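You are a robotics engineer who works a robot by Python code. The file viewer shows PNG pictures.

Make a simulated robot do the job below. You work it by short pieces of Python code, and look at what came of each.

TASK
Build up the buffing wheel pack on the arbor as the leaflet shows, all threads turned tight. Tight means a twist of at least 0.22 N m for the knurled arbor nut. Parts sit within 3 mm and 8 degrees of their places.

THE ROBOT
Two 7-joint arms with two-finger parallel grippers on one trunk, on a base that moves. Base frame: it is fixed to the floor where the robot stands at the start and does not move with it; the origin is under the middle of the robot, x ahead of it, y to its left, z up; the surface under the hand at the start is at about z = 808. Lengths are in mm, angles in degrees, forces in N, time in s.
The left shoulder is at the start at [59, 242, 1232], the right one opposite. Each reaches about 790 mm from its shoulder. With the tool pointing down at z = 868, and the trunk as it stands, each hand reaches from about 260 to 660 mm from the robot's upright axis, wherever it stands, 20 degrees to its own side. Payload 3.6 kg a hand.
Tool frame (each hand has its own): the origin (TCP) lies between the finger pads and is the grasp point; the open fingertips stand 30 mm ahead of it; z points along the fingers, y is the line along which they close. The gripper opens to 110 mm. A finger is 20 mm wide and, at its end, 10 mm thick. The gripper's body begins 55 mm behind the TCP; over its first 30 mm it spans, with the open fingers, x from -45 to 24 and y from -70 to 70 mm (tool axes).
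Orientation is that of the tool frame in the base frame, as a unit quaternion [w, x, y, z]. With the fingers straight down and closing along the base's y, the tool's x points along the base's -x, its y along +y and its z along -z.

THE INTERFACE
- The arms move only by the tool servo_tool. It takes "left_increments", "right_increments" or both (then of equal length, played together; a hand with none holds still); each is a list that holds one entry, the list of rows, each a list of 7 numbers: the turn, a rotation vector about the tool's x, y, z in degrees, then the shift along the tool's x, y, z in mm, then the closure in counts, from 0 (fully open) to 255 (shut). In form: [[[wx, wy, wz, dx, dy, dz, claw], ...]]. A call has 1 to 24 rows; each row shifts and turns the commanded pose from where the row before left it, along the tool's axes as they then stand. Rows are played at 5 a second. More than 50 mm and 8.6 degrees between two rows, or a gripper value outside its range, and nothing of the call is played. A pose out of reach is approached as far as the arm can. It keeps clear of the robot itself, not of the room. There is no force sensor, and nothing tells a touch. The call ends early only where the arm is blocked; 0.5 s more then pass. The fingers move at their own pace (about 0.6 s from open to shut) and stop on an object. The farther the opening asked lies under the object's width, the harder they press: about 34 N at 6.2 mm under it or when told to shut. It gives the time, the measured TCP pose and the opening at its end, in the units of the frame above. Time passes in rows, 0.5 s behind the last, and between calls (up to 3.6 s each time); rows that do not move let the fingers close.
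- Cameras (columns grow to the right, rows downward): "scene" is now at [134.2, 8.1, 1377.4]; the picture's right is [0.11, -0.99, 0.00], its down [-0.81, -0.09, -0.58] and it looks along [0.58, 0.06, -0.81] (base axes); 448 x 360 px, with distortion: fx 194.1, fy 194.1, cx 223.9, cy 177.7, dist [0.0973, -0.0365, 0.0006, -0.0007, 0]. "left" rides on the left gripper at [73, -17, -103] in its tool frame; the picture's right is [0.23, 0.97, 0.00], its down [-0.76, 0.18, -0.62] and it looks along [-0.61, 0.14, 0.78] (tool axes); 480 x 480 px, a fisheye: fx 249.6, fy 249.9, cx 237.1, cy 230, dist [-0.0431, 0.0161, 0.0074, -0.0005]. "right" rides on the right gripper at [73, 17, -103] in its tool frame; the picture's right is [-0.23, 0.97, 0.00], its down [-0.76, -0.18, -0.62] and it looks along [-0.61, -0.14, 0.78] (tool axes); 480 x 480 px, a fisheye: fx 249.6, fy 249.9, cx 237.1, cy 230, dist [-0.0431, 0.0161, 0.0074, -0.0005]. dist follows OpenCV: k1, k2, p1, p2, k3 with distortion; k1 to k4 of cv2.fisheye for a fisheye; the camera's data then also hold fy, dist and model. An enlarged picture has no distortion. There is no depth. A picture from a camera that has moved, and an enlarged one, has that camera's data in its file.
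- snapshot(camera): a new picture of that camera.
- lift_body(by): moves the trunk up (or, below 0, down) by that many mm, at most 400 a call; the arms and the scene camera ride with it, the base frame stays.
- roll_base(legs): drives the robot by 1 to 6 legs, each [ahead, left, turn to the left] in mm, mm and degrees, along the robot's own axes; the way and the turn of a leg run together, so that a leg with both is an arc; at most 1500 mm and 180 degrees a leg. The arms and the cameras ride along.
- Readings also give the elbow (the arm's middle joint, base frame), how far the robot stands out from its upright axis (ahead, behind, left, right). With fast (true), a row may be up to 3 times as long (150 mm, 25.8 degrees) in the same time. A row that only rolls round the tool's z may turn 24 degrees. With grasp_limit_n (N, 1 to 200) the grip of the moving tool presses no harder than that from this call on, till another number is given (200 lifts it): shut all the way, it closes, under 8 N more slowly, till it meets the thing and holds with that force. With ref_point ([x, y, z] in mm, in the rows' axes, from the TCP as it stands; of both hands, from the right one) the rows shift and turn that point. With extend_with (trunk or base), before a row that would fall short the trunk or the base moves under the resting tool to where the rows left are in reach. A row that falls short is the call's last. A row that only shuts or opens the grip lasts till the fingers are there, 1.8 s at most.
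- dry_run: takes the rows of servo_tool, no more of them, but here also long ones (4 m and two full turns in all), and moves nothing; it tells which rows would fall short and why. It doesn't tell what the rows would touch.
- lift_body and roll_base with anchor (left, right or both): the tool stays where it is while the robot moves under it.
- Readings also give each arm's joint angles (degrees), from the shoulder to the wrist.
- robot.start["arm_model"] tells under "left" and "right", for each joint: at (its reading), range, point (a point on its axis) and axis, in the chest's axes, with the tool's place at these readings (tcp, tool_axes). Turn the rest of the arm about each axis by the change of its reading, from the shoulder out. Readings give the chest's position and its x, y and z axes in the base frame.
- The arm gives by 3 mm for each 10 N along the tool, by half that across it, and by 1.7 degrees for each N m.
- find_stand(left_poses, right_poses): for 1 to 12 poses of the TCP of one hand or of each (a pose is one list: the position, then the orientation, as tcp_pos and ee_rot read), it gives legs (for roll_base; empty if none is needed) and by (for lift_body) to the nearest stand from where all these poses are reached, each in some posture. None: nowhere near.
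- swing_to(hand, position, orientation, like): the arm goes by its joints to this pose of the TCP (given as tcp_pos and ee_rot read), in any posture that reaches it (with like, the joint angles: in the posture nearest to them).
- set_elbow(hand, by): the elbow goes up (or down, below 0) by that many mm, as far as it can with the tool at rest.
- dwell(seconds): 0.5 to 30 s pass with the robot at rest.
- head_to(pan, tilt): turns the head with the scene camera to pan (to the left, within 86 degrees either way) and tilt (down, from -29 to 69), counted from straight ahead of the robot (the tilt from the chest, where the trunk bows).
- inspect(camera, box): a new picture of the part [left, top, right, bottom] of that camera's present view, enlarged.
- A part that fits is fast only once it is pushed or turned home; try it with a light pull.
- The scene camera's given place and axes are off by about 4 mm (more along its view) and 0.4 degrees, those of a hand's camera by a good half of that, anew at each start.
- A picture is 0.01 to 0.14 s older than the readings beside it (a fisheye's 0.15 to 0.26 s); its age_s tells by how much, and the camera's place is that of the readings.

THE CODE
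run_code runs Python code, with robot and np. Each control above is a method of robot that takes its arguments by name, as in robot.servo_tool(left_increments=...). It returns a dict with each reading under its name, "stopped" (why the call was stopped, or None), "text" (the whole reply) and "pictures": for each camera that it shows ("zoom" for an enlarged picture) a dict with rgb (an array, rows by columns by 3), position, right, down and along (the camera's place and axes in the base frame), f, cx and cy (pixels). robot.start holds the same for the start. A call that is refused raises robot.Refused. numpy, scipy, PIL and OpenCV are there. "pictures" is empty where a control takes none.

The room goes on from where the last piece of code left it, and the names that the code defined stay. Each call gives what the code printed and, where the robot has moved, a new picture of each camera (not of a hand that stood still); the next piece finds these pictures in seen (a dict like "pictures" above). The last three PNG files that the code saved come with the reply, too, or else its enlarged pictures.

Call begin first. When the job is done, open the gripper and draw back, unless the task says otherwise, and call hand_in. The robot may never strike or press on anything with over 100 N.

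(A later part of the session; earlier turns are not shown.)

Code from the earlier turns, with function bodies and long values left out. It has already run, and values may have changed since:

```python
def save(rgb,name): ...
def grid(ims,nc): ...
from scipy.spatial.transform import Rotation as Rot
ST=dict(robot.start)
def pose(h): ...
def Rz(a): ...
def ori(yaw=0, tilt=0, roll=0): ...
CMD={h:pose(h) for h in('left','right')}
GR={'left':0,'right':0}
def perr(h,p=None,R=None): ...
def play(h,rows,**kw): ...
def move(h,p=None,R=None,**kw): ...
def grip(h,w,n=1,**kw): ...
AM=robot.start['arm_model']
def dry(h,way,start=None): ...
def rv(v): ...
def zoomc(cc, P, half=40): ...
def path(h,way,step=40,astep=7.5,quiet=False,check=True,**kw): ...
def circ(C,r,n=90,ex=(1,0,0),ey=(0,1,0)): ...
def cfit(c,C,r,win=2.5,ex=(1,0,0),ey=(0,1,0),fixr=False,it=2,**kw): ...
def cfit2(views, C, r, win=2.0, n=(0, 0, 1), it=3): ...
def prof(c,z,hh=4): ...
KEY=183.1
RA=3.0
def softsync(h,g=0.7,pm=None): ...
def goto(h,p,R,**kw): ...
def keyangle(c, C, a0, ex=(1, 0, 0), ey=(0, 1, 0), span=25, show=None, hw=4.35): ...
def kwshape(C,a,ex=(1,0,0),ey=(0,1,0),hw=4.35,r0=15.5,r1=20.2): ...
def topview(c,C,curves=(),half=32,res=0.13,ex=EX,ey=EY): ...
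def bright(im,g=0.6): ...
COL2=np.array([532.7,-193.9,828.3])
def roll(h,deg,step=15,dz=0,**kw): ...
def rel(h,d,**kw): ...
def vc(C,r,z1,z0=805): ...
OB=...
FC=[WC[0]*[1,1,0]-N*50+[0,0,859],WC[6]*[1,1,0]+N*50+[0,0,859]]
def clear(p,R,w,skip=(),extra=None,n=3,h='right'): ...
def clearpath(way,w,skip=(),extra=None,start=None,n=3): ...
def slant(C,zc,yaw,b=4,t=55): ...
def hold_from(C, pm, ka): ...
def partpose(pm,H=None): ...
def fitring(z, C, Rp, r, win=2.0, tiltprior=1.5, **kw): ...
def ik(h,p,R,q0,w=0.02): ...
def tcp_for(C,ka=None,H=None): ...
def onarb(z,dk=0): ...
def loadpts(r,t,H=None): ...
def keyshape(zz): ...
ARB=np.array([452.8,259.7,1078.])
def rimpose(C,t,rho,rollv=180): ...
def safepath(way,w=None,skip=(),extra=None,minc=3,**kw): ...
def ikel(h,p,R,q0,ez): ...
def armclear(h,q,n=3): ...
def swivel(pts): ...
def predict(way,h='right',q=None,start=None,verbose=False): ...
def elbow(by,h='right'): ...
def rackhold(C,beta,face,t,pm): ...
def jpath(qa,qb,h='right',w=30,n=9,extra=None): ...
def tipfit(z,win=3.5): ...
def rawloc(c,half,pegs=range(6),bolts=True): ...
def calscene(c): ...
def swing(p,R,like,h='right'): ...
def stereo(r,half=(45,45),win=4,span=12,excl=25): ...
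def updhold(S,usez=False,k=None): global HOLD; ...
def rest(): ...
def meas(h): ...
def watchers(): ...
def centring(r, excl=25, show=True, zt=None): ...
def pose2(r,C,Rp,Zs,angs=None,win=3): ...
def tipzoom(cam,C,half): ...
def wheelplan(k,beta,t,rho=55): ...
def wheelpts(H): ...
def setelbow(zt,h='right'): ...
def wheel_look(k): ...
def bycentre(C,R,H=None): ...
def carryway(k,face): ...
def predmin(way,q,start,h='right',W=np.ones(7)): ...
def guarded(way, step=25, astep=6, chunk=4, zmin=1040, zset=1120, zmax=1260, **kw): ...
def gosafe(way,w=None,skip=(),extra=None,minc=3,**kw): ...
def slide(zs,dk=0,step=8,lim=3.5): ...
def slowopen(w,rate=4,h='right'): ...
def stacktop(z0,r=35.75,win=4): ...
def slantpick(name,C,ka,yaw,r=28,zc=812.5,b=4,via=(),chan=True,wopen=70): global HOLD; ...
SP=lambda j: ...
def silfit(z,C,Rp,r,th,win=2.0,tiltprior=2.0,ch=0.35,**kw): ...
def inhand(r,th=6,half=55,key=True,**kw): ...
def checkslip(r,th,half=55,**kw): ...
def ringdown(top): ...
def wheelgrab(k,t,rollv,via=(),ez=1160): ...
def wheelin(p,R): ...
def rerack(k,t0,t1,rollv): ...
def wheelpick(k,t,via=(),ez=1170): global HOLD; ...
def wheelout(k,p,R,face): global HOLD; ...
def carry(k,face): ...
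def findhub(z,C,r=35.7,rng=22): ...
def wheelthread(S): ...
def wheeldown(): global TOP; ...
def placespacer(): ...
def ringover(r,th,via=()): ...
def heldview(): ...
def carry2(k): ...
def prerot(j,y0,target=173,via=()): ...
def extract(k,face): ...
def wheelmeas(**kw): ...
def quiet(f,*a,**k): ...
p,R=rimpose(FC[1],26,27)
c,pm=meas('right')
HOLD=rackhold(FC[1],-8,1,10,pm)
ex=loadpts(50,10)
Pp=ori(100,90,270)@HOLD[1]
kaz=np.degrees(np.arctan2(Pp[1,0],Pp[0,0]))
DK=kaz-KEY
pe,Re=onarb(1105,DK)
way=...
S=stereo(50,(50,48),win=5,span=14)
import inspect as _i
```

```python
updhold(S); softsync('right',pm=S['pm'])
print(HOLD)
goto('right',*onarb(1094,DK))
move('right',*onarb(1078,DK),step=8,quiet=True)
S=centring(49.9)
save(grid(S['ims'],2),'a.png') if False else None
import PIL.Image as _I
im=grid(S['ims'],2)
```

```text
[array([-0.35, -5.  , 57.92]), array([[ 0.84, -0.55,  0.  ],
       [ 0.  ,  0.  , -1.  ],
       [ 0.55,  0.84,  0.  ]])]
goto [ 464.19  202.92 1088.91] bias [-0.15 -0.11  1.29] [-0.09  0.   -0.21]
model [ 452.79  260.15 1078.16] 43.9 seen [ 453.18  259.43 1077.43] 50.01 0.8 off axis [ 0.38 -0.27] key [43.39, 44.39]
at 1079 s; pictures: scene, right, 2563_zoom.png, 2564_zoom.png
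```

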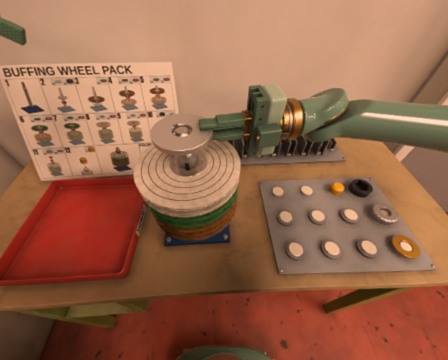

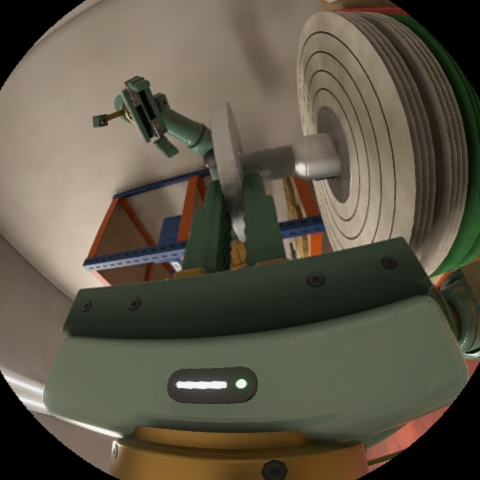

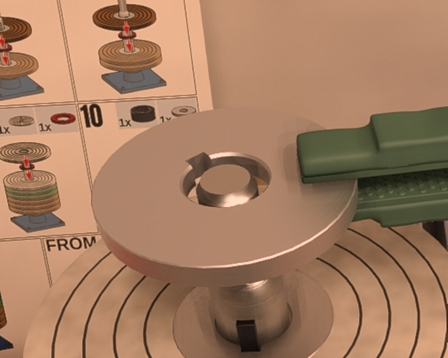

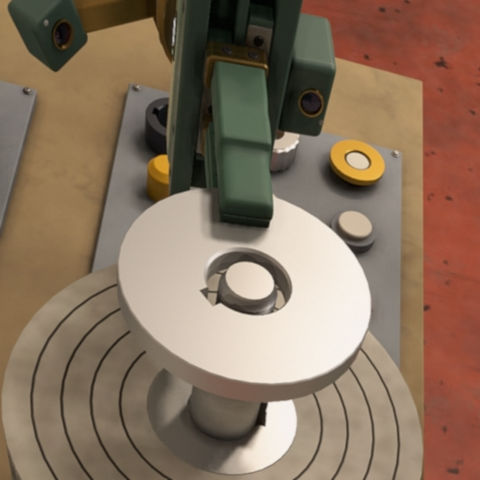

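```python
updhold(S); softsync('right',pm=S['pm'])
for z in (1060,1045,1037,1035,1033,1031):
    print(z, clear(*onarb(z,DK),10,skip=('thread','shaft','key')), clear(*onarb(z,DK),20,skip=('thread','shaft','key')))
print(OB.keys()); print(ST['right_elbow'], ST['right_joint angles'])
```

```text
1060 [(12.0, 'body', 'stack'), (29.3, 'finger', 'stack'), (62.9, 'wrist', 'stack')] [(12.0, 'body', 'stack'), (24.3, 'finger', 'stack'), (62.9, 'wrist', 'stack')]
1045 [(12.0, 'body', 'stack'), (14.3, 'finger', 'stack'), (62.1, 'wrist', 'stack')] [(9.3, 'finger', 'stack'), (12.0, 'body', 'stack'), (62.1, 'wrist', 'stack')]
1037 [(6.3, 'finger', 'stack'), (12.0, 'body', 'stack'), (62.1, 'wrist', 'stack')] [(1.3, 'finger', 'stack'), (12.0, 'body', 'stack'), (62.1, 'wrist', 'stack')]
1035 [(4.3, 'finger', 'stack'), (12.0, 'body', 'stack'), (62.1, 'wrist', 'stack')] [(-0.7, 'finger', 'stack'), (12.0, 'body', 'stack'), (62.1, 'wrist', 'stack')]
1033 [(2.3, 'finger', 'stack'), (12.0, 'body', 'stack'), (62.1, 'wrist', 'stack')] [(-2.7, 'finger', 'stack'), (12.0, 'body', 'stack'), (62.1, 'wrist', 'stack')]
1031 [(0.3, 'finger', 'stack'), (12.0, 'body', 'stack'), (62.1, 'wrist', 'stack')] [(-4.7, 'finger', 'stack'), (12.0, 'body', 'stack'), (62.1, 'wrist', 'stack')]
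dict_keys(['table', 'plate', 'wall', 'abase', 'boss', 'shaft', 'key', 'thread', 'rack', 'leaflet', 'tray', 'peg', 'col2', 'cap', 'nut', 'wash', 'r0', 'r1', 'r2', 'r3', 'r4', 'r5', 's0', 's1', 's2', 's3', 's4', 's5', 's6', 'fs0', 'fs1', 'peg1', 'a_col1', 'a_fl', 'stack'])
[354.8, -236.2, 1103.9] [101.2, 40.6, -95.5, 106.0, -5.2, 41.4, -20.9]
at 1079 s; pictures: none, as the robot has not moved
```

```python
ok=slide([1060,1048,1042,1038,1034.5],dk=DK,step=6,lim=2.5)
s,l=watchers();c,pm=meas('right');C,Rp=partpose(pm);print(C,Rp[:,2])
save(grid([zoomc(s,C,60)['rgb'][:360,:448],zoomc(l,C,60)['rgb'][:360,:448]],2),'a.png')
```

```text
1060 [-1.8  -0.74  0.99] [ 0.15 -0.03  0.28] 10.0 1091.7
1048 [-0.2   0.66  0.09] [ 0.15 -0.03  0.28] 10.0 1083.3
1042 [-0.8  -0.24  1.39] [ 0.15 -0.03  0.28] 10.0 1079.8
1038 [ 0.3  -0.94 -0.21] [ 0.15 -0.03  0.28] 10.0 1078.0
1034.5 [-0.6  -0.34  0.09] [0.29 0.15 0.28] 10.0 1077.3
[ 451.64  259.14 1034.54] [-0. -0.  1.]
at 1083 s; pictures: scene, right, a.png
```

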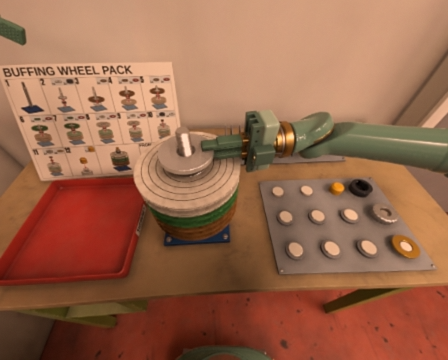

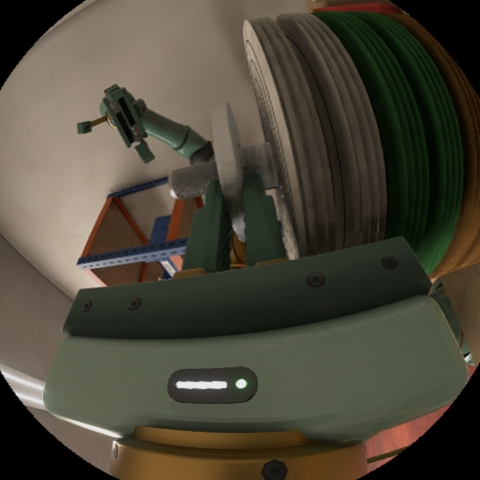

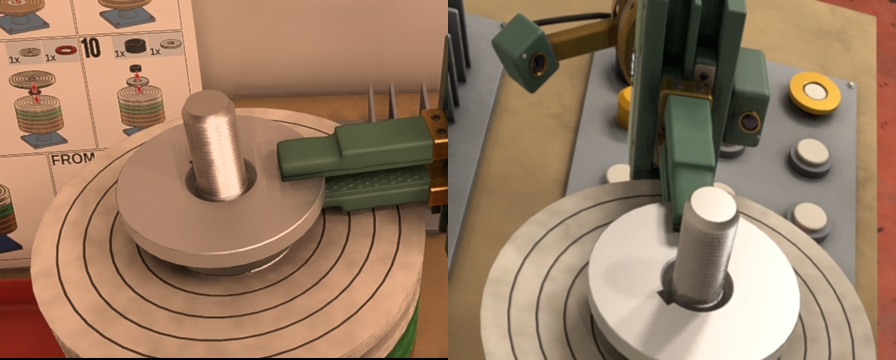

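```python
grip('right',14.5,n=2)
p,R=CMD['right'];d=R[:,2]
move('right',p-d*12,R,step=4,quiet=True)
move('right',p-d*30,R,step=5,quiet=True)
move('right',p-d*50+[0,0,15],R,step=10,quiet=True)
print(perr('right'),ST['right_elbow'])
s,l=watchers();C=np.array([ARB[0],ARB[1],1030.]);
save(grid([zoomc(s,C,60)['rgb'][:360,:448],zoomc(l,C,60)['rgb'][:360,:448]],2),'a.png')
```

```text
right width 14.6
(array([-0.74, -0.96, -0.12]), array([-0.03,  0.12,  0.12])) [330.3, -258.4, 1091.1]
at 1088 s; pictures: scene, right, a.png
```

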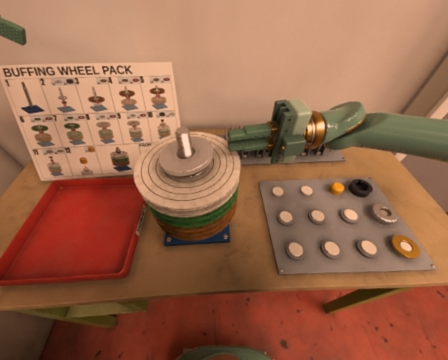

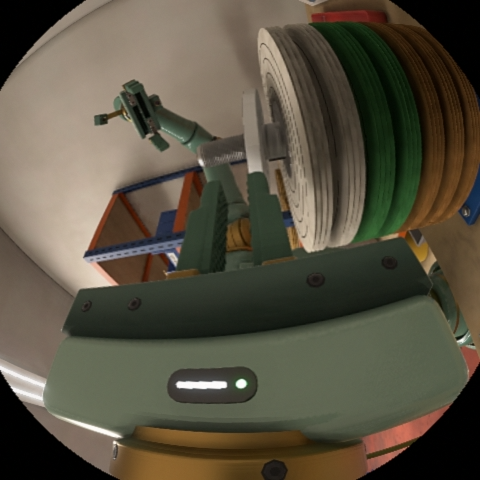

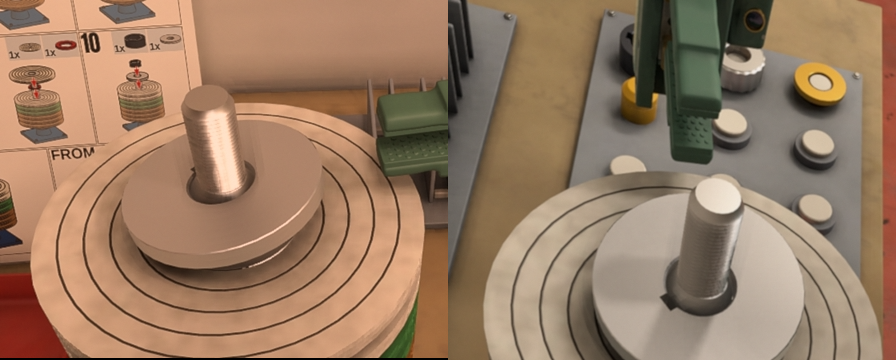

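```python
OB['fl2']=vc([ARB[0],ARB[1]],50.5,1032,1017)
p,R=CMD['right'];print(p)
way=[(p+[0,-15,45],ori(100,80,270)),(np.array([470,150,1125.]),ori(100,45,270)),(np.array([460,190,1130.]),ori(100,0,270)),(np.array([ARB[0],ARB[1],1125.]),ori(10,0,180))]
print(clearpath(way,110,(),None))
print(dry('right',way))
```

```text
[ 473.34  154.56 1044.32]
[(-15.1, 'finger', 'stack'), (20.3, 'finger', 'thread'), (37.1, 'finger', 'fl2')]
every row is in reach
at 1088 s; pictures: scene
```

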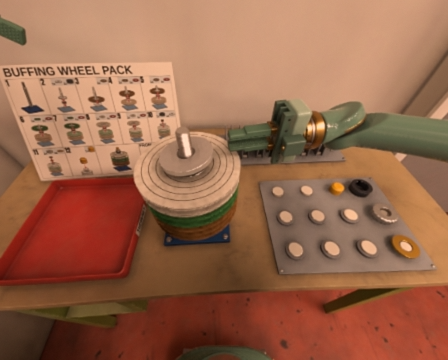

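```python
gosafe(way,zmin=1060,zset=1130)
grip('right',110)
print(ST['right_joint angles'],ST['right_elbow'])
c,pm=meas('right');C=np.array([ARB[0],ARB[1],1030.]);z=zoomc(c,C,60);print(pm[0],CMD['right'][0])
save(z['rgb'],'a.png')
```

```text
clear [(17.0, 'finger', 'thread'), (29.1, 'finger', 'stack'), (31.5, 'finger', 'fl2')]
at [ 453.1  258.7 1125. ] err [ 0.3 -1.   0. ] [0.21 0.25 0.1 ] w 14.5 q [150.9, -5.9, -116.5, 74.7, -63.9, 97.1, 24.1] [312.2, 7.6, 1337.3]
right width 109.9
[150.8, -6.0, -116.5, 74.5, -63.9, 97.4, 23.9] [312.2, 7.6, 1337.3]
[ 454.52  258.29 1125.8 ] [ 452.8  259.7 1125. ]
at 1096 s; pictures: scene, right, a.png
```

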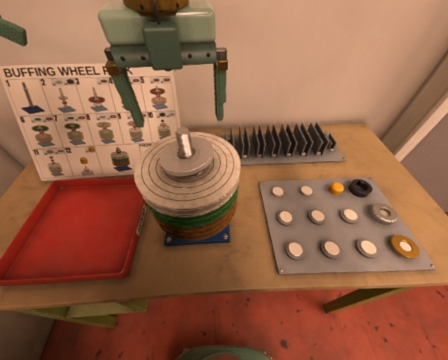

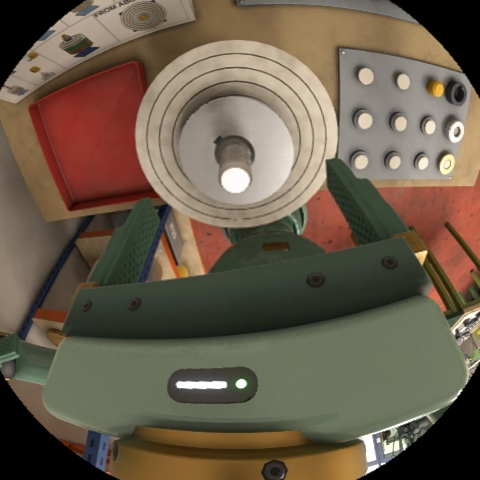

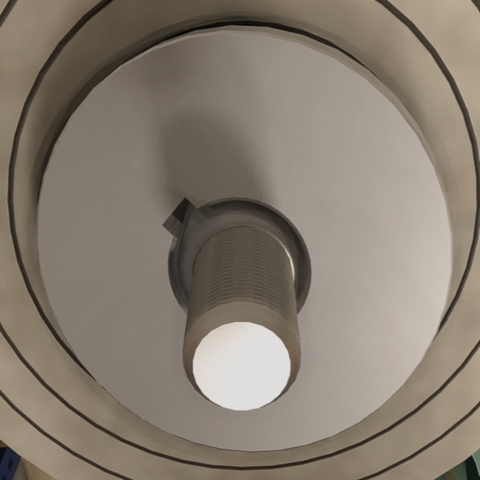

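```python
print(AM['right']['range'])
def tipsync(g=0.85,ztip=None):
    c,pm=meas('right');z=zoomc(c,ARB,30);T,_,q=cfit(z,ARB,9.47,3,fixr=True,it=3)
    print('tip',T,round(q,2),'tcp',pm[0],'cmd',CMD['right'][0],'axis',np.degrees(pm[1][:2,2]))
    if q<0.6 or np.linalg.norm(T-ARB)>4: raise RuntimeError('tip')
    pm2=(pm[0]+(ARB-T)*0.7,pm[1]);softsync('right',g=g,pm=pm2);return c,pm2
c,pm=tipsync()
R=ori(10,0,180)
print(clear(np.r_[ARB[:2],1046],R,110,skip=('thread','shaft','key')))
move('right',np.r_[ARB[:2],1085],R,step=12,quiet=True)
c,pm=tipsync()
move('right',np.r_[ARB[:2],1068],R,step=8,quiet=True)
c,pm=meas('right');C=np.array([ARB[0],ARB[1],1029.5]);z=zoomc(c,C,62)
C2,r2,q=cfit(z,C,49.9,3,it=3);k=keyangle(z,C2,44,span=12);print(C2,r2,q,k,pm[0])
save(topview(z,C2,[kwshape(C2,k),circ(C2,r2)],half=55,res=0.2),'a.png')
```

```text
[[-66.0, 170.0], [-23.0, 147.0], [-147.0, 147.0], [2.0, 144.0], [-164.0, 164.0], [-164.0, 164.0], [-172.0, 172.0]]
tip [ 451.65  259.71 1078.  ] 1.0 tcp [ 454.52  258.29 1125.8 ] cmd [ 452.8  259.7 1125. ] axis [-0.27  0.17]
[(4.5, 'finger', 'fl2'), (11.5, 'finger', 'stack'), (69.0, 'body', 'fl2')]
tip [ 450.93  260.67 1078.  ] 1.0 tcp [ 450.73  261.25 1084.41] cmd [ 452.8  259.7 1085. ] axis [0.23 0.12]
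[ 451.16  260.25 1029.5 ] 46.786546079310284 0.6444444444444445 43.5 [ 450.96  260.32 1067.92]
at 1100 s; pictures: scene, right, a.png
```

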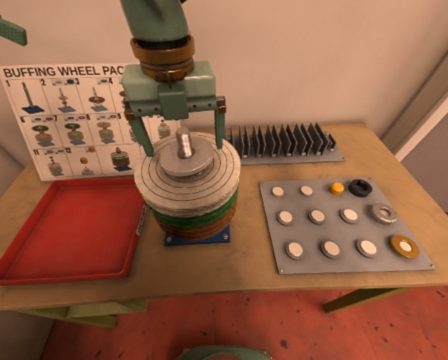

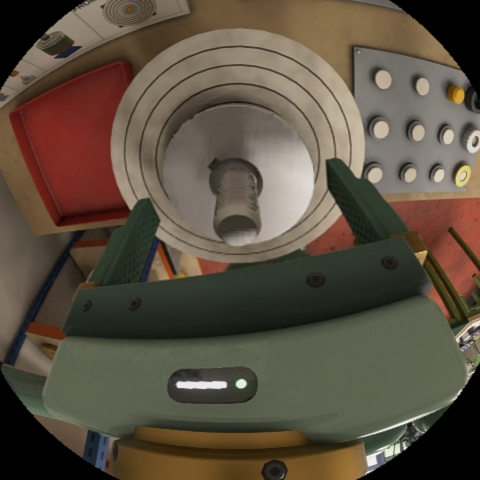

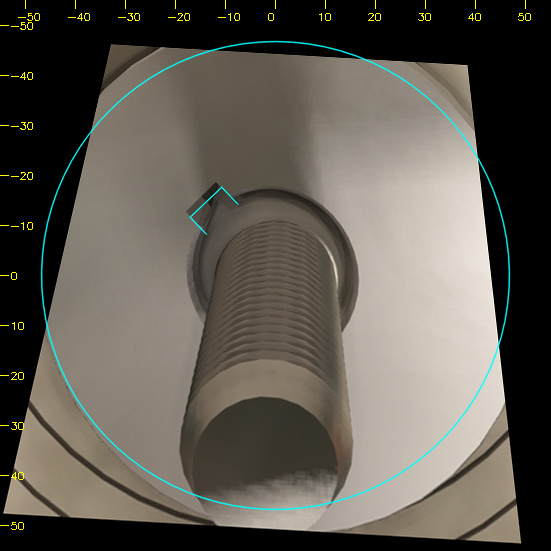

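```python
z=zoomc(c,C,92)
C2,r2,q=cfit(z,C,49.9,3,it=3);print(C2,r2,q)
Cs,Rs,tl,q=silfit(z,C,np.eye(3),49.9,10,tiltprior=0.05,win=3);print(Cs,np.degrees(Rs[:2,2]),q)
k=keyangle(z,C2,44,span=12);print(k)
save(topview(z,C2,[kwshape(C2,k),circ(C2,r2)],half=55,res=0.2),'a.png')
```

```text
[ 453.69  259.95 1029.5 ] 48.86051896869153 0.5444444444444444
[ 451.78  261.23 1029.48] [2.97 8.  ] 0.832
49.75
at 1100 s; pictures: a.png
```

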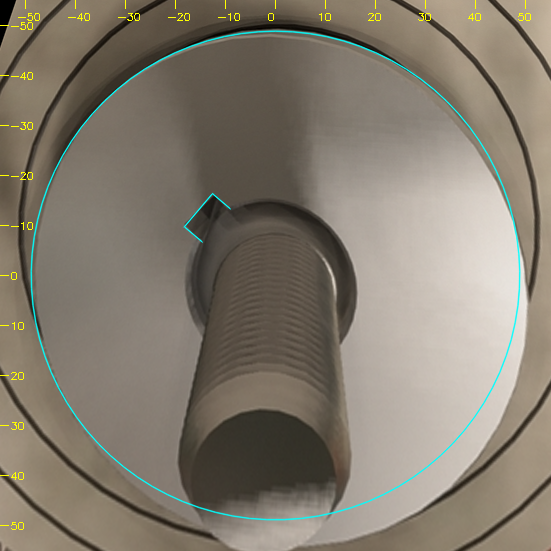

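```python
s,l=watchers()
zs=zoomc(s,C,40);zl=zoomc(l,C,62)
for zz in (zs,zl,z):
    Cs,Rs,tl,q=silfit(zz,C,np.eye(3),49.9,10,tiltprior=0.05,win=4);print(Cs,np.degrees(Rs[:2,2]),q)
save(grid([zs['rgb'][:360,:448],zl['rgb'][60:420,:448]],2),'a.png')
```

```text
[ 449.51  260.15 1034.39] [0.95 6.4 ] 0.52
[ 451.55  263.48 1033.53] [-2.65  0.92] 0.264
[ 451.75  261.26 1029.46] [2.99 8.06] 0.832
at 1100 s; pictures: a.png
```

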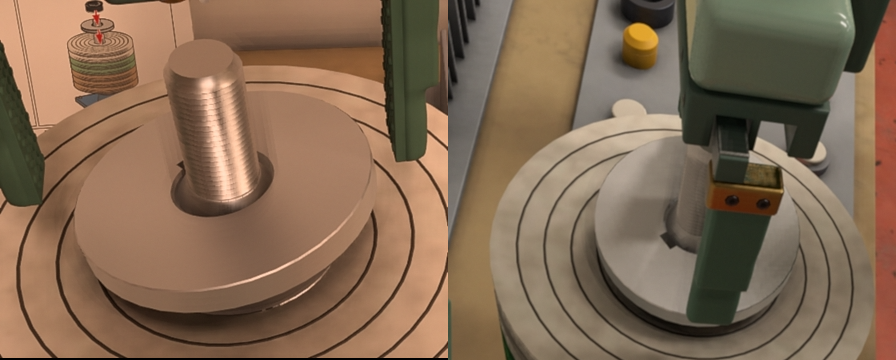

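```python
Cs,Rs,tl,q=silfit(z,C,np.eye(3),49.9,10,tiltprior=0.05,win=4)
Cs,Rs,tl,q=silfit(z,Cs,Rs,49.9,10,tiltprior=2,win=2);print(Cs,np.degrees(Rs[:2,2]),q)
T,_,q=cfit(zs,ARB,9.47,2.0,fixr=True,it=3);print(T,q)
C3,R3,q=pose2(49.7,Cs,Rs,[z,zs]);print(C3,np.degrees(R3[:2,2]),q)
k=keyangle(z,Cs,44,Rs[:,0],Rs[:,1],span=12);print(k)
ims=[topview(zz,Cs,[kwshape(Cs,k,Rs[:,0],Rs[:,1]),circ(Cs,49.9,90,Rs[:,0],Rs[:,1])],half=55,res=0.2,ex=-Rs[:,1],ey=-Rs[:,0]) for zz in (z,zs)]
save(grid(ims,2),'a.png')
```

```text
[ 451.77  261.23 1029.47] [2.99 8.  ] 0.856
[ 453.18  259.63 1078.  ] 0.8888888888888888
[ 452.36  260.69 1030.09] [2.74 7.29] 0.5777777777777777
46.0
at 1100 s; pictures: a.png
```

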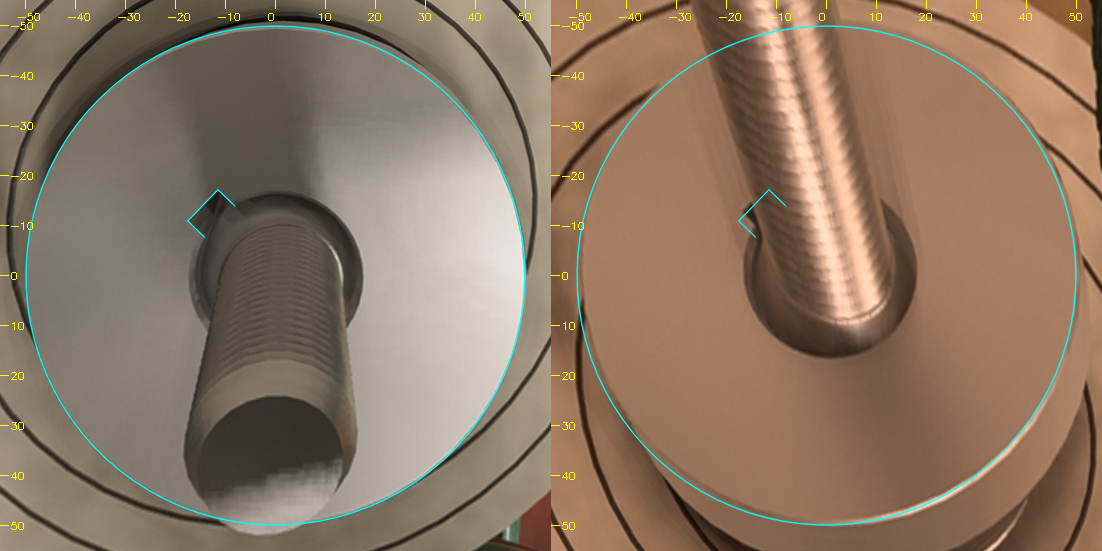

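```python
softsync('right',g=0.9,pm=pm)
Rt=rv([-7.7,2.9,0]);n=Rt[:,2];print(np.degrees(n[:2]))
Cf=np.array([451.8,261.1,1029.6]);R=Rt@ori(10,0,180)
move('right',Cf+42*n,R,step=8,quiet=True)
goto('right',Cf+33*n,R)
c,pm=meas('right');z=zoomc(c,C,98);Cs,Rs,tl,q=silfit(z,Cf,Rt,49.9,10,tiltprior=1,win=3);print(Cs,np.degrees(Rs[:2,2]),q)
print('in tool',pm[1].T@(Cs-pm[0]),np.degrees(pm[1].T@Rs[:,2]))
save(topview(z,Cs,[circ(Cs,49.9,90,Rs[:,0],Rs[:,1])],half=60,res=0.22,ex=-Rs[:,1],ey=-Rs[:,0]),'a.png')
```

```text
[2.89 7.67]
goto [ 453.46  265.52 1062.26] bias [ 0.06 -0.54  0.15] [-0.22  0.55 -0.29]
[ 452.14  262.05 1029.34] [3.2  8.21] 0.848
in tool [-0.43 -0.76 32.87] [  0.39  -0.32 -57.29]
at 1102 s; pictures: scene, right, a.png
```

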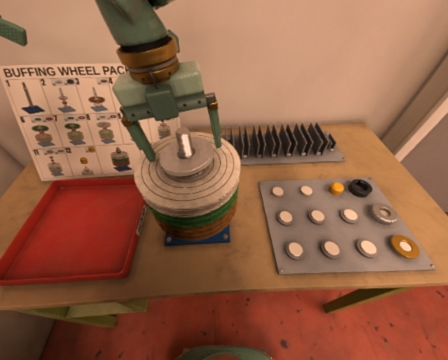

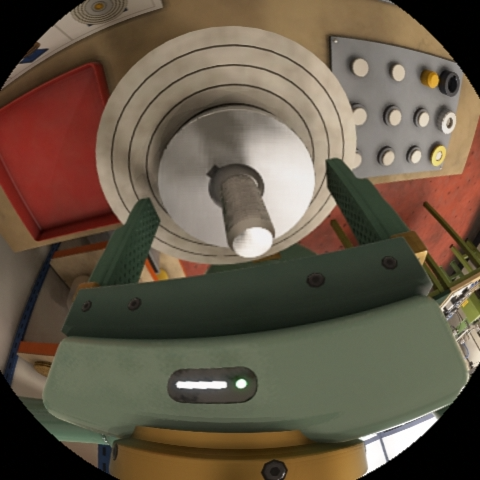

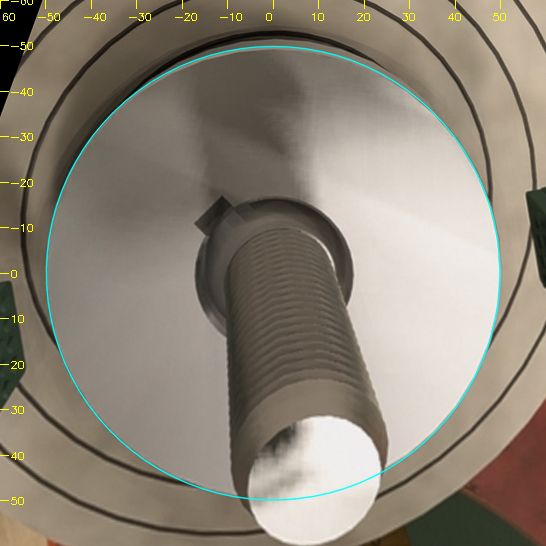

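```python
play('right',[[0,0,0,-0.2,-0.35,6,GR['right']]]*2)
grip('right',0,n=2)
c,pm=meas('right');z=zoomc(c,C,105);Cs,Rs,tl,q=silfit(z,Cs,Rs,49.9,10,tiltprior=1,win=3);print(Cs,np.degrees(Rs[:2,2]),q)
print('in tool',pm[1].T@(Cs-pm[0]),np.degrees(pm[1].T@Rs[:,2]))
Rs0=Rot.align_vectors([Rs[:,2]],[[0,0,1]])[0].as_matrix()
k=keyangle(z,Cs,45,Rs0[:,0],Rs0[:,1],span=8);print(k)
HOLD=[pm[1].T@(Cs-pm[0]),pm[1].T@Rs0@Rz(k)];print(HOLD)
save(topview(z,Cs,[kwshape(Cs,k,Rs0[:,0],Rs0[:,1]),circ(Cs,49.9,90,Rs0[:,0],Rs0[:,1])],half=60,res=0.18,ex=-Rs0[:,1],ey=-Rs0[:,0]),'a.png')
```

```text
right width 98.6
[ 451.96  261.33 1030.01] [2.91 7.83] 0.816
in tool [ 0.39 -0.06 20.89] [  0.05  -0.14 -57.3 ]
45.5
[array([ 0.39, -0.06, 20.89]), array([[ 0.81, -0.58,  0.  ],
       [-0.58, -0.81, -0.  ],
       [ 0.  ,  0.  , -1.  ]])]
at 1105 s; pictures: scene, right, a.png
```

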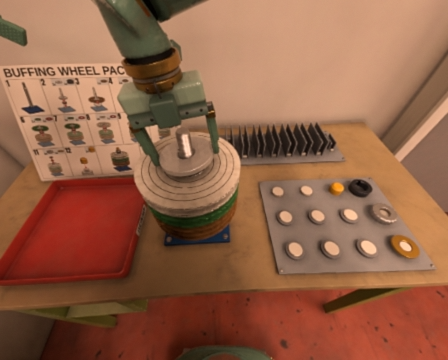

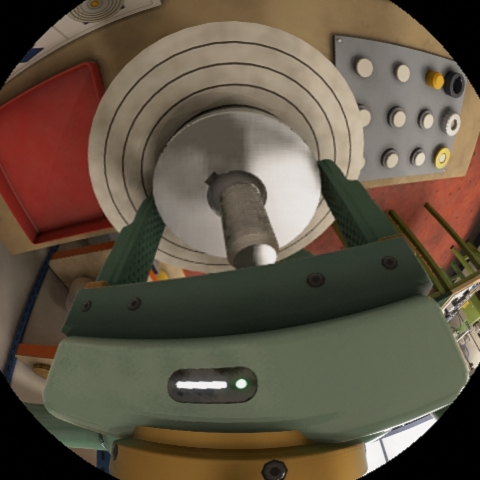

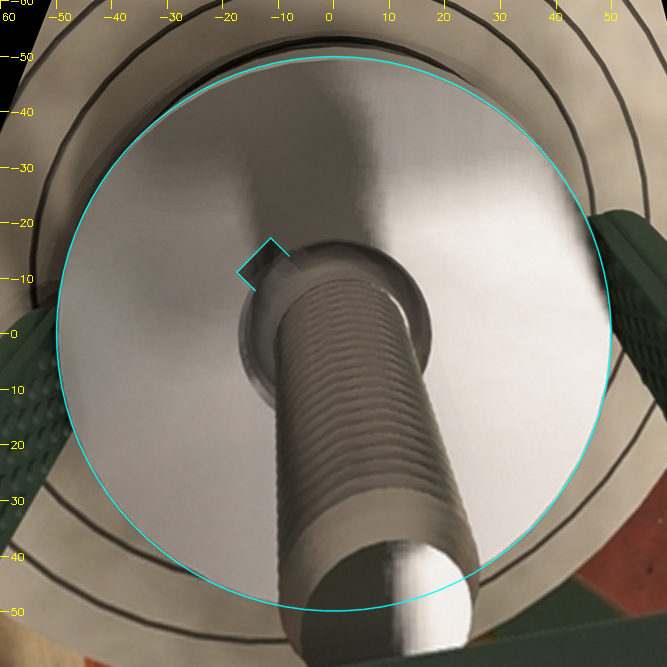

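```python
softsync('right',g=0.7,pm=pm)
AX=np.array([451.5,260.5])
p,R=tcp_for([*AX,1032],45.5);p0,R0=CMD['right']
move('right',p,R,step=2.5,astep=2,quiet=True) if 'astep' in _i.getsource(path) else move('right',p,R,step=2.5,quiet=True)
print(perr('right'))
move('right',*tcp_for([*AX,1039],45.5),step=4,quiet=True);print(perr('right'),ST['right_width'])
roll('right',-(KEY-45.5),step=10);print(perr('right'),ST['right_width'],ST['right_joint angles'],ST['right_elbow'])
c,pm=meas('right');Cp,Rp=partpose(pm);z=zoomc(c,Cp,105);Cs,Rs,tl,q=silfit(z,Cp,Rp,49.9,10,tiltprior=1,win=3);print(Cp,Cs,np.degrees(Rs[:2,2]),q)
k=keyangle(z,Cs,KEY,span=8);print('keyway',k)
s,l=watchers();zs=zoomc(s,Cp,38)
save(grid([topview(z,Cs,[kwshape(Cs,k)],half=32,res=0.13),topview(zs,Cs,[kwshape(Cs,k)],half=32,res=0.13)],2),'a.png')
```

```text
(array([-0.31,  0.97, -1.89]), array([-0.14,  0.03,  0.08]))
(array([-0.81,  1.57, -0.19]), array([ 0.21, -0.05,  0.31])) 98.6
(array([ 1.39,  1.07, -1.79]), array([-0.11,  0.14,  0.34])) 98.6 [137.3, -2.4, -107.4, 82.2, -80.5, 94.7, -100.8] [357.0, -9.2, 1286.4]
[ 451.73  260.75 1037.36] [ 451.79  260.98 1037.49] [0.08 0.48] 0.824
keyway 183.85
at 1110 s; pictures: scene, right, a.png
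```

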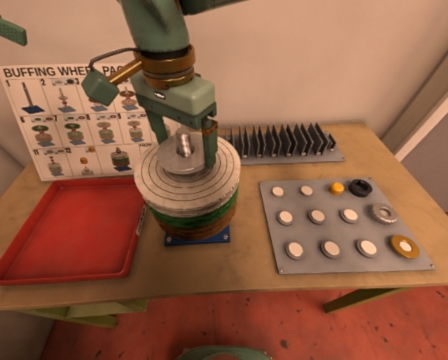

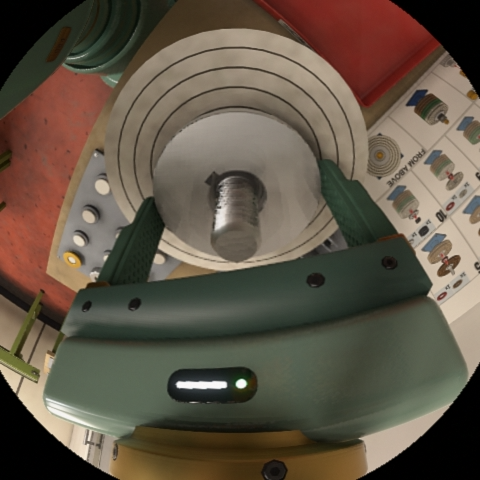

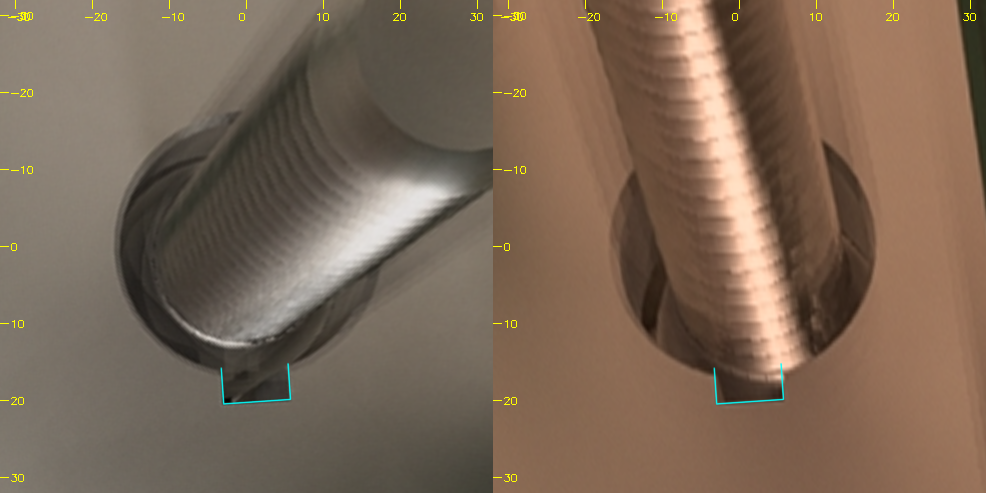

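```python
softsync('right',g=0.8,pm=pm)
def slide2(zs,AX,ka=None,step=4,lim=3):
    for zz in zs:
        move('right',*tcp_for([*AX,zz],KEY if ka is None else ka),step=step,quiet=True);e=perr('right');print(round(zz,1),*e,ST['right_width'])
        if e[0][2]>lim: print('BLOCKED?');return False
    return True
AX=np.array([451.8,260.5])
ok=slide2([1033,1029,1026,1022,1018,1015],AX,KEY-0.3)
c,pm=meas('right');Cp,Rp=partpose(pm);z=zoomc(c,Cp,105);Cs,Rs,tl,q=silfit(z,Cp,Rp,49.9,10,tiltprior=1,win=3);print(Cp,Cs,np.degrees(Rs[:2,2]),q)
s,l=watchers();zs=zoomc(s,Cp,45)
save(zs['rgb'],'a.png')
```

```text
1033 [-0.5   0.93  1.71] [ 0.12 -0.01 -0.22] 98.6
1029 [-0.3   1.03 -0.49] [ 0.12 -0.01 -0.22] 98.6
1026 [-1.4  -0.77  1.01] [ 0.12 -0.01 -0.22] 98.6
1022 [-0.2   0.33  0.41] [ 0.19 -0.15 -0.08] 98.6
1018 [0.4  0.43 0.61] [ 0.23 -0.04 -0.08] 98.6
1015 [-0.9  -0.37  0.91] [ 0.23 -0.04 -0.08] 98.6
[ 451.73  259.99 1015.84] [ 451.71  260.29 1016.36] [-1.3   2.19] 0.624
at 1114 s; pictures: scene, right, a.png
```

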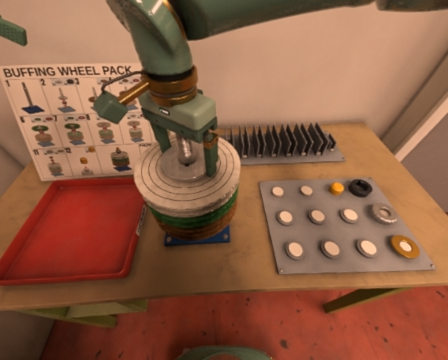

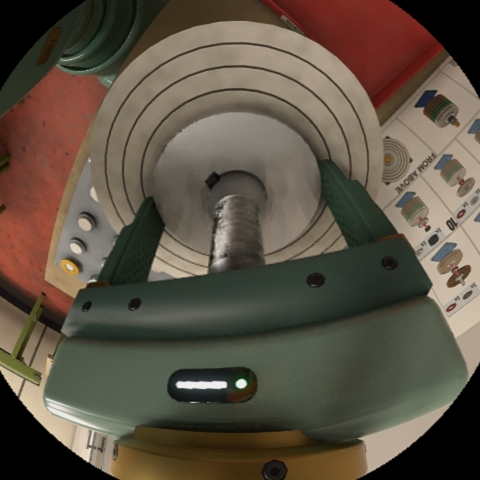

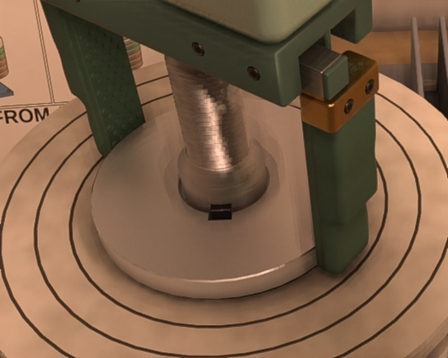

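```python
slide2([1013.8],AX,KEY-0.3)
grip('right',110)
softsync('right')
p,R=CMD['right'];move('right',p+[0,0,20],R,step=7,quiet=True)
gosafe([(np.r_[p[:2],1125],R)],zmin=1060,zset=1130)
c,pm=meas('right');C=np.array([*AX,1013.5]);z=zoomc(c,C,62);Cs,Rs,tl,q=silfit(z,C,np.eye(3),49.9,10,tiltprior=0.5,win=3);print(Cs,np.degrees(Rs[:2,2]),q)
s,l=watchers();zs=zoomc(s,C,42);zl=zoomc(l,C,55)
print(cfit2([(zs,{}),(zl,{})],C,49.7,2.5,it=4))
save(grid([z['rgb'][60:420,:448],zs['rgb'][:360,:448],zl['rgb'][60:420,:448]],3),'a.png')
```

```text
1013.8 [-0.1  -0.17  0.21] [ 0.23 -0.04 -0.22] 98.6
right width 110.1
clear [(6.6, 'finger', 'fl2'), (32.4, 'finger', 'stack'), (39.2, 'finger', 'shaft')]
at [ 450.7  261.2 1125.2] err [-1.34  1.11  0.2 ] [ 0.16 -0.05 -0.  ] w 110.1 q [144.3, -3.6, -106.6, 74.5, -77.3, 104.1, -109.5] [332.4, -1.3, 1318.6]
[ 453.12  259.39 1013.61] [ 2.35 -2.49] 0.608
(array([ 452.62,  259.91, 1012.74]), np.float64(50.04), np.float64(0.65))
at 1119 s; pictures: scene, right, a.png
```

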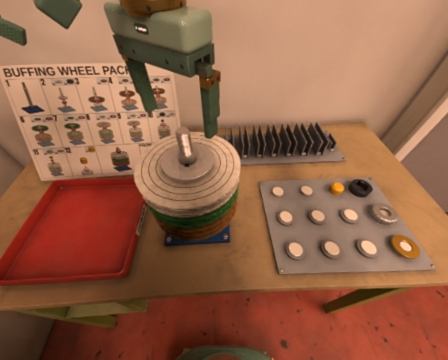

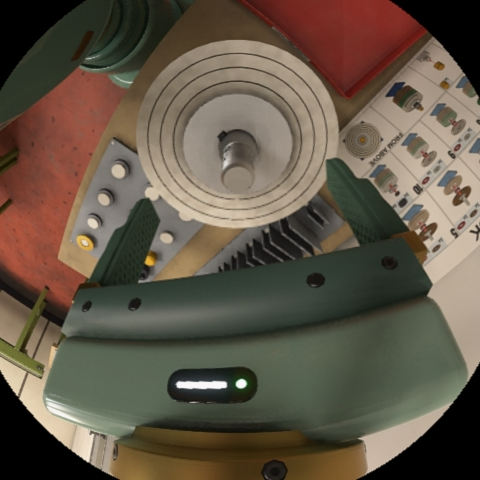

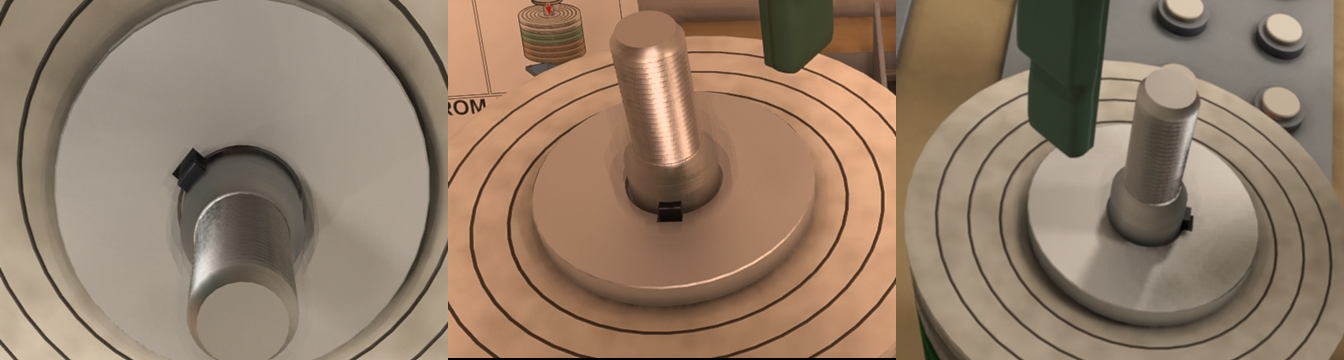

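```python
OB['fl2']=vc([ARB[0],ARB[1]],50.5,1013.8,1003)
print(COL2)
grip('right',72)
way=[(np.array([455,150,1125.]),ori(100,0,180)),(np.array([470,20,1080.]),ori(40,0,180)),(np.array([510,-130,980.]),ori(-15,0,180)),(np.r_[COL2[:2],905],ori(-45,0,180))]
print(dry('right',way))
gosafe(way,step=35,astep=8,zmin=1060,zset=1130)
c,pm=meas('right');softsync('right',pm=pm);z=zoomc(c,COL2,50)
C2,r2,q=cfit(z,COL2,25.7,2.5,it=3);k=keyangle(z,C2,-2.75,span=10);print(C2,r2,q,k)
save(bright(topview(z,C2,[kwshape(C2,k),circ(C2,r2)],half=34,res=0.13)),'a.png')
```

```text
[ 532.7 -193.9  828.3]
right width 72.0
every row is in reach
clear [(18.5, 'finger', 'thread'), (47.0, 'finger', 'cap'), (47.8, 'finger', 'col2')]
at [ 533.1 -194.1  904.4] err [ 0.4 -0.2 -0.6] [-0.04 -0.11 -0.18] w 72.0 q [123.7, 58.3, -123.7, 92.1, -105.1, 88.6, 48.1] [274.1, -302.8, 1166.5]
[ 532.9  -193.33  828.3 ] 25.711325538133377 0.8444444444444444 -3.25
at 1127 s; pictures: scene, right, a.png
```

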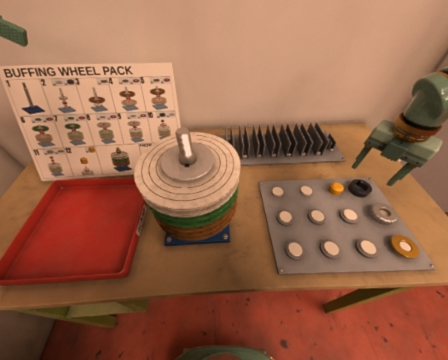

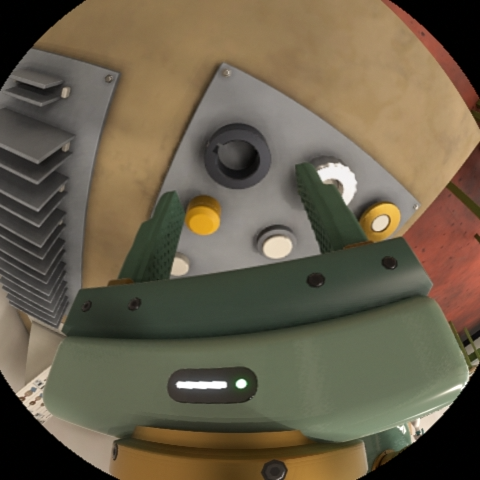

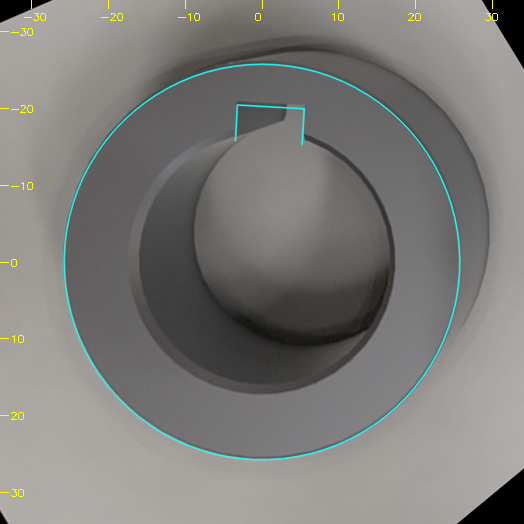

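```python
R=ori(-45,0,180);P=np.r_[C2[:2],843.3]
print(clear(P,R,72,skip=('col2',)))
move('right',P+[0,0,24],R,step=12,quiet=True)
c,pm=meas('right');softsync('right',pm=pm);z=zoomc(c,COL2,60);C2,r2,q=cfit(z,C2,25.7,2.0,it=3);print(C2,r2,q,pm[0])
P=np.r_[C2[:2],843.3]
move('right',P,R,step=8,quiet=True);grip('right',0,n=2)
rel('right',[0,0,15],quiet=True);rel('right',[0,0,50],quiet=True)
c,pm=meas('right');Cg=pm[0]+pm[1]@np.array([0,0,15.]);z=zoomc(c,Cg,70)
Cs,Rs,tl,q=silfit(z,Cg,np.eye(3),25.9,20,tiltprior=0.5,win=2.5);print(Cs,np.degrees(Rs[:2,2]),q,'in tool',pm[1].T@(Cs-pm[0]))
C3,r3,q=cfit(z,Cs,25.7,1.5,it=3);k=keyangle(z,C3,-3,span=10);print(C3,r3,q,k)
save(bright(topview(z,C3,[kwshape(C3,k),circ(C3,r3)],half=34,res=0.13)),'a.png')
```

```text
[(5.0, 'finger', 'plate'), (8.3, 'finger', 'table'), (15.2, 'finger', 'nut')]
[ 532.72 -193.37  828.3 ] 25.976223865066984 0.8111111111111111 [ 532.06 -192.83  868.72]
right width 51.3
[ 533.14 -194.33  892.68] [0.09 0.29] 0.92 in tool [-0.24  0.13 15.01]
[ 533.05 -194.35  892.68] 25.59275350755428 0.7888888888888889 -3.5
at 1134 s; pictures: scene, right, a.png
```

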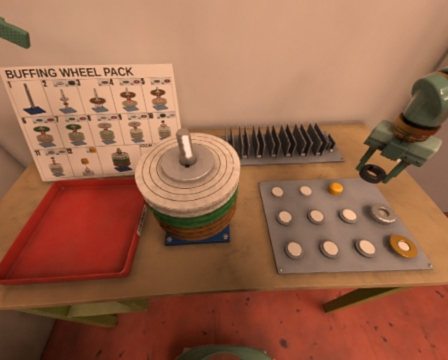

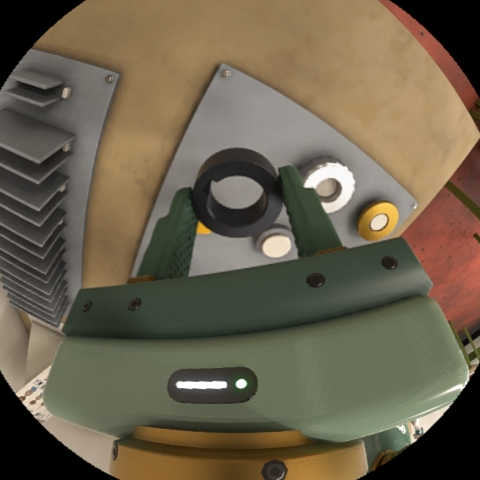

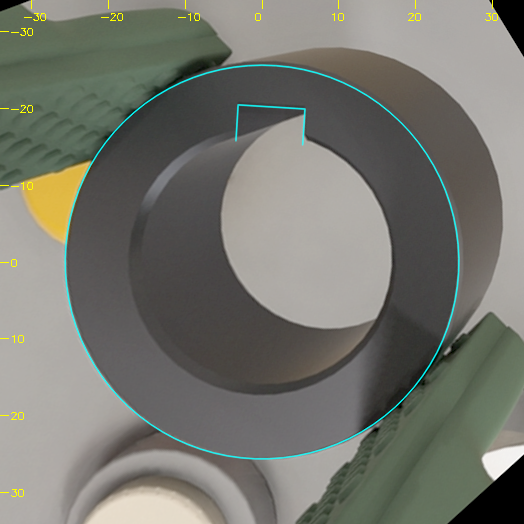

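```python
HOLD=hold_from((C3+Cs)/2,pm,-3.4);print(HOLD)
OB.pop('col2',None)
ex=loadpts(26,20)
p,R=tcp_for([*AX,1112],KEY)
way=[(np.array([510,-130,990.]),ori(-15,0,180)),(np.array([470,20,1090.]),ori(40,0,180)),(np.array([455,150,1130.]),ori(100,0,180)),(p,R)]
gosafe(way,step=35,astep=8,extra=ex,zmin=1060,zset=1130)
goto('right',*tcp_for([*AX,1103],KEY))
c,pm=meas('right');Cp,Rp=partpose(pm);z=zoomc(c,Cp,70);print(Cp,np.degrees(Rp[:2,2]))
s,l=watchers();zs=zoomc(s,ARB+[0,0,10],30);zl=zoomc(l,ARB+[0,0,10],55)
save(grid([bright(z['rgb'])[60:420,:448],zs['rgb'][:360,:448],zl['rgb'][60:420,:448]],3),'a.png')
```

```text
[array([-0.27,  0.16, 15.01]), array([[ 0.75, -0.66, -0.  ],
       [-0.66, -0.75, -0.  ],
       [-0.  ,  0.  , -1.  ]])]
clear [(14.3, 'load', 'thread'), (19.6, 'finger', 'thread'), (51.1, 'load', 'cap')]
at [ 450.6  260.5 1125. ] err [-0.88 -0.06 -2.01] [-0.2  -0.11  0.26] w 51.3 q [139.5, -2.4, -99.5, 74.8, -87.6, 110.3, -103.2] [348.2, -10.9, 1297.2]
goto [ 451.48  260.56 1118.01] bias [-1.15  0.14 -0.91] [-0.17 -0.16  0.08]
[ 451.78  259.8  1102.45] [-0.2  0.1]
at 1144 s; pictures: scene, right, a.png
```

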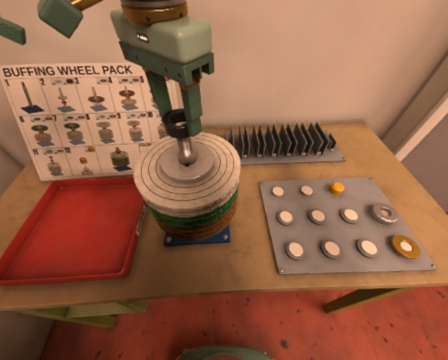

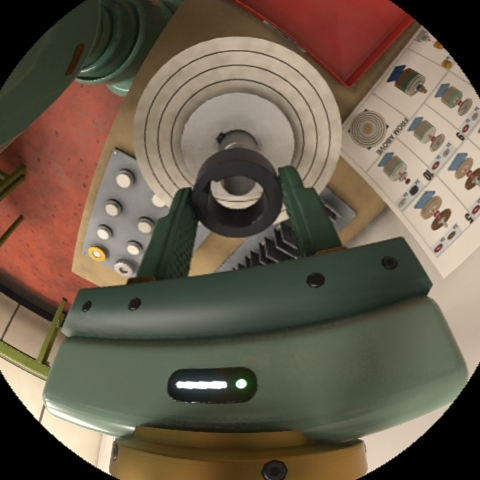

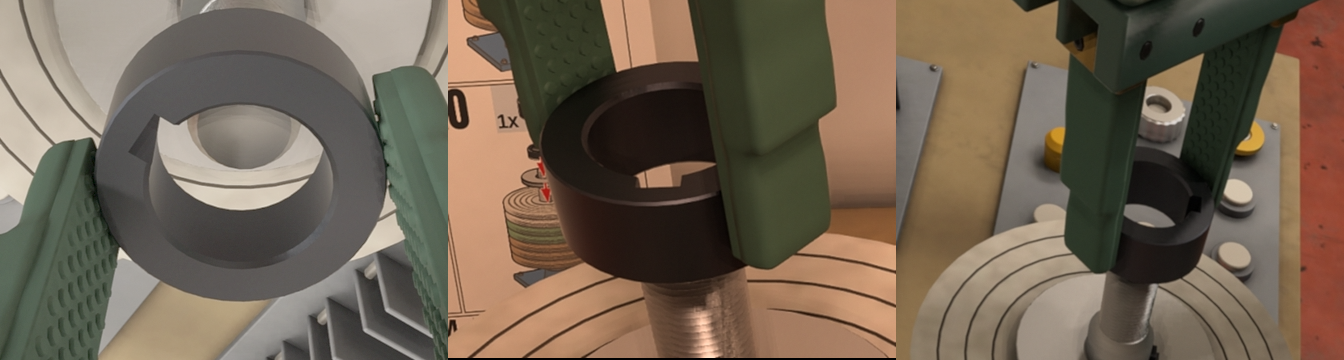

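```python
slide2([1095,1086,1078],AX,step=6)
c,pm=meas('right');Cp,Rp=partpose(pm);z=zoomc(c,Cp,70)
T,_,q=cfit(z,ARB,9.47,3,fixr=True,it=3);C3,r3,q3=cfit(z,Cp,25.7,1.5,it=3);k=keyangle(z,C3,KEY,span=8)
print('tip',T,q,'part',Cp,C3,r3,q3,k)
save(bright(topview(z,C3,[kwshape(C3,k),circ(C3,r3),circ(T,9.47)],half=34,res=0.13)),'a.png')
```

```text
1095 [-0.28 -1.96 -0.61] [0.35 0.42 0.11] 51.3
1086 [ 0.42 -1.36 -1.11] [0.13 0.14 0.11] 51.3
1078 [-0.08  0.04 -1.21] [0.13 0.14 0.11] 51.3
tip [ 452.16  260.53 1078.  ] 1.0 part [ 452.25  260.59 1077.39] [ 451.99  260.86 1077.39] 25.78835725882038 0.7777777777777778 184.1
at 1147 s; pictures: scene, right, a.png
```

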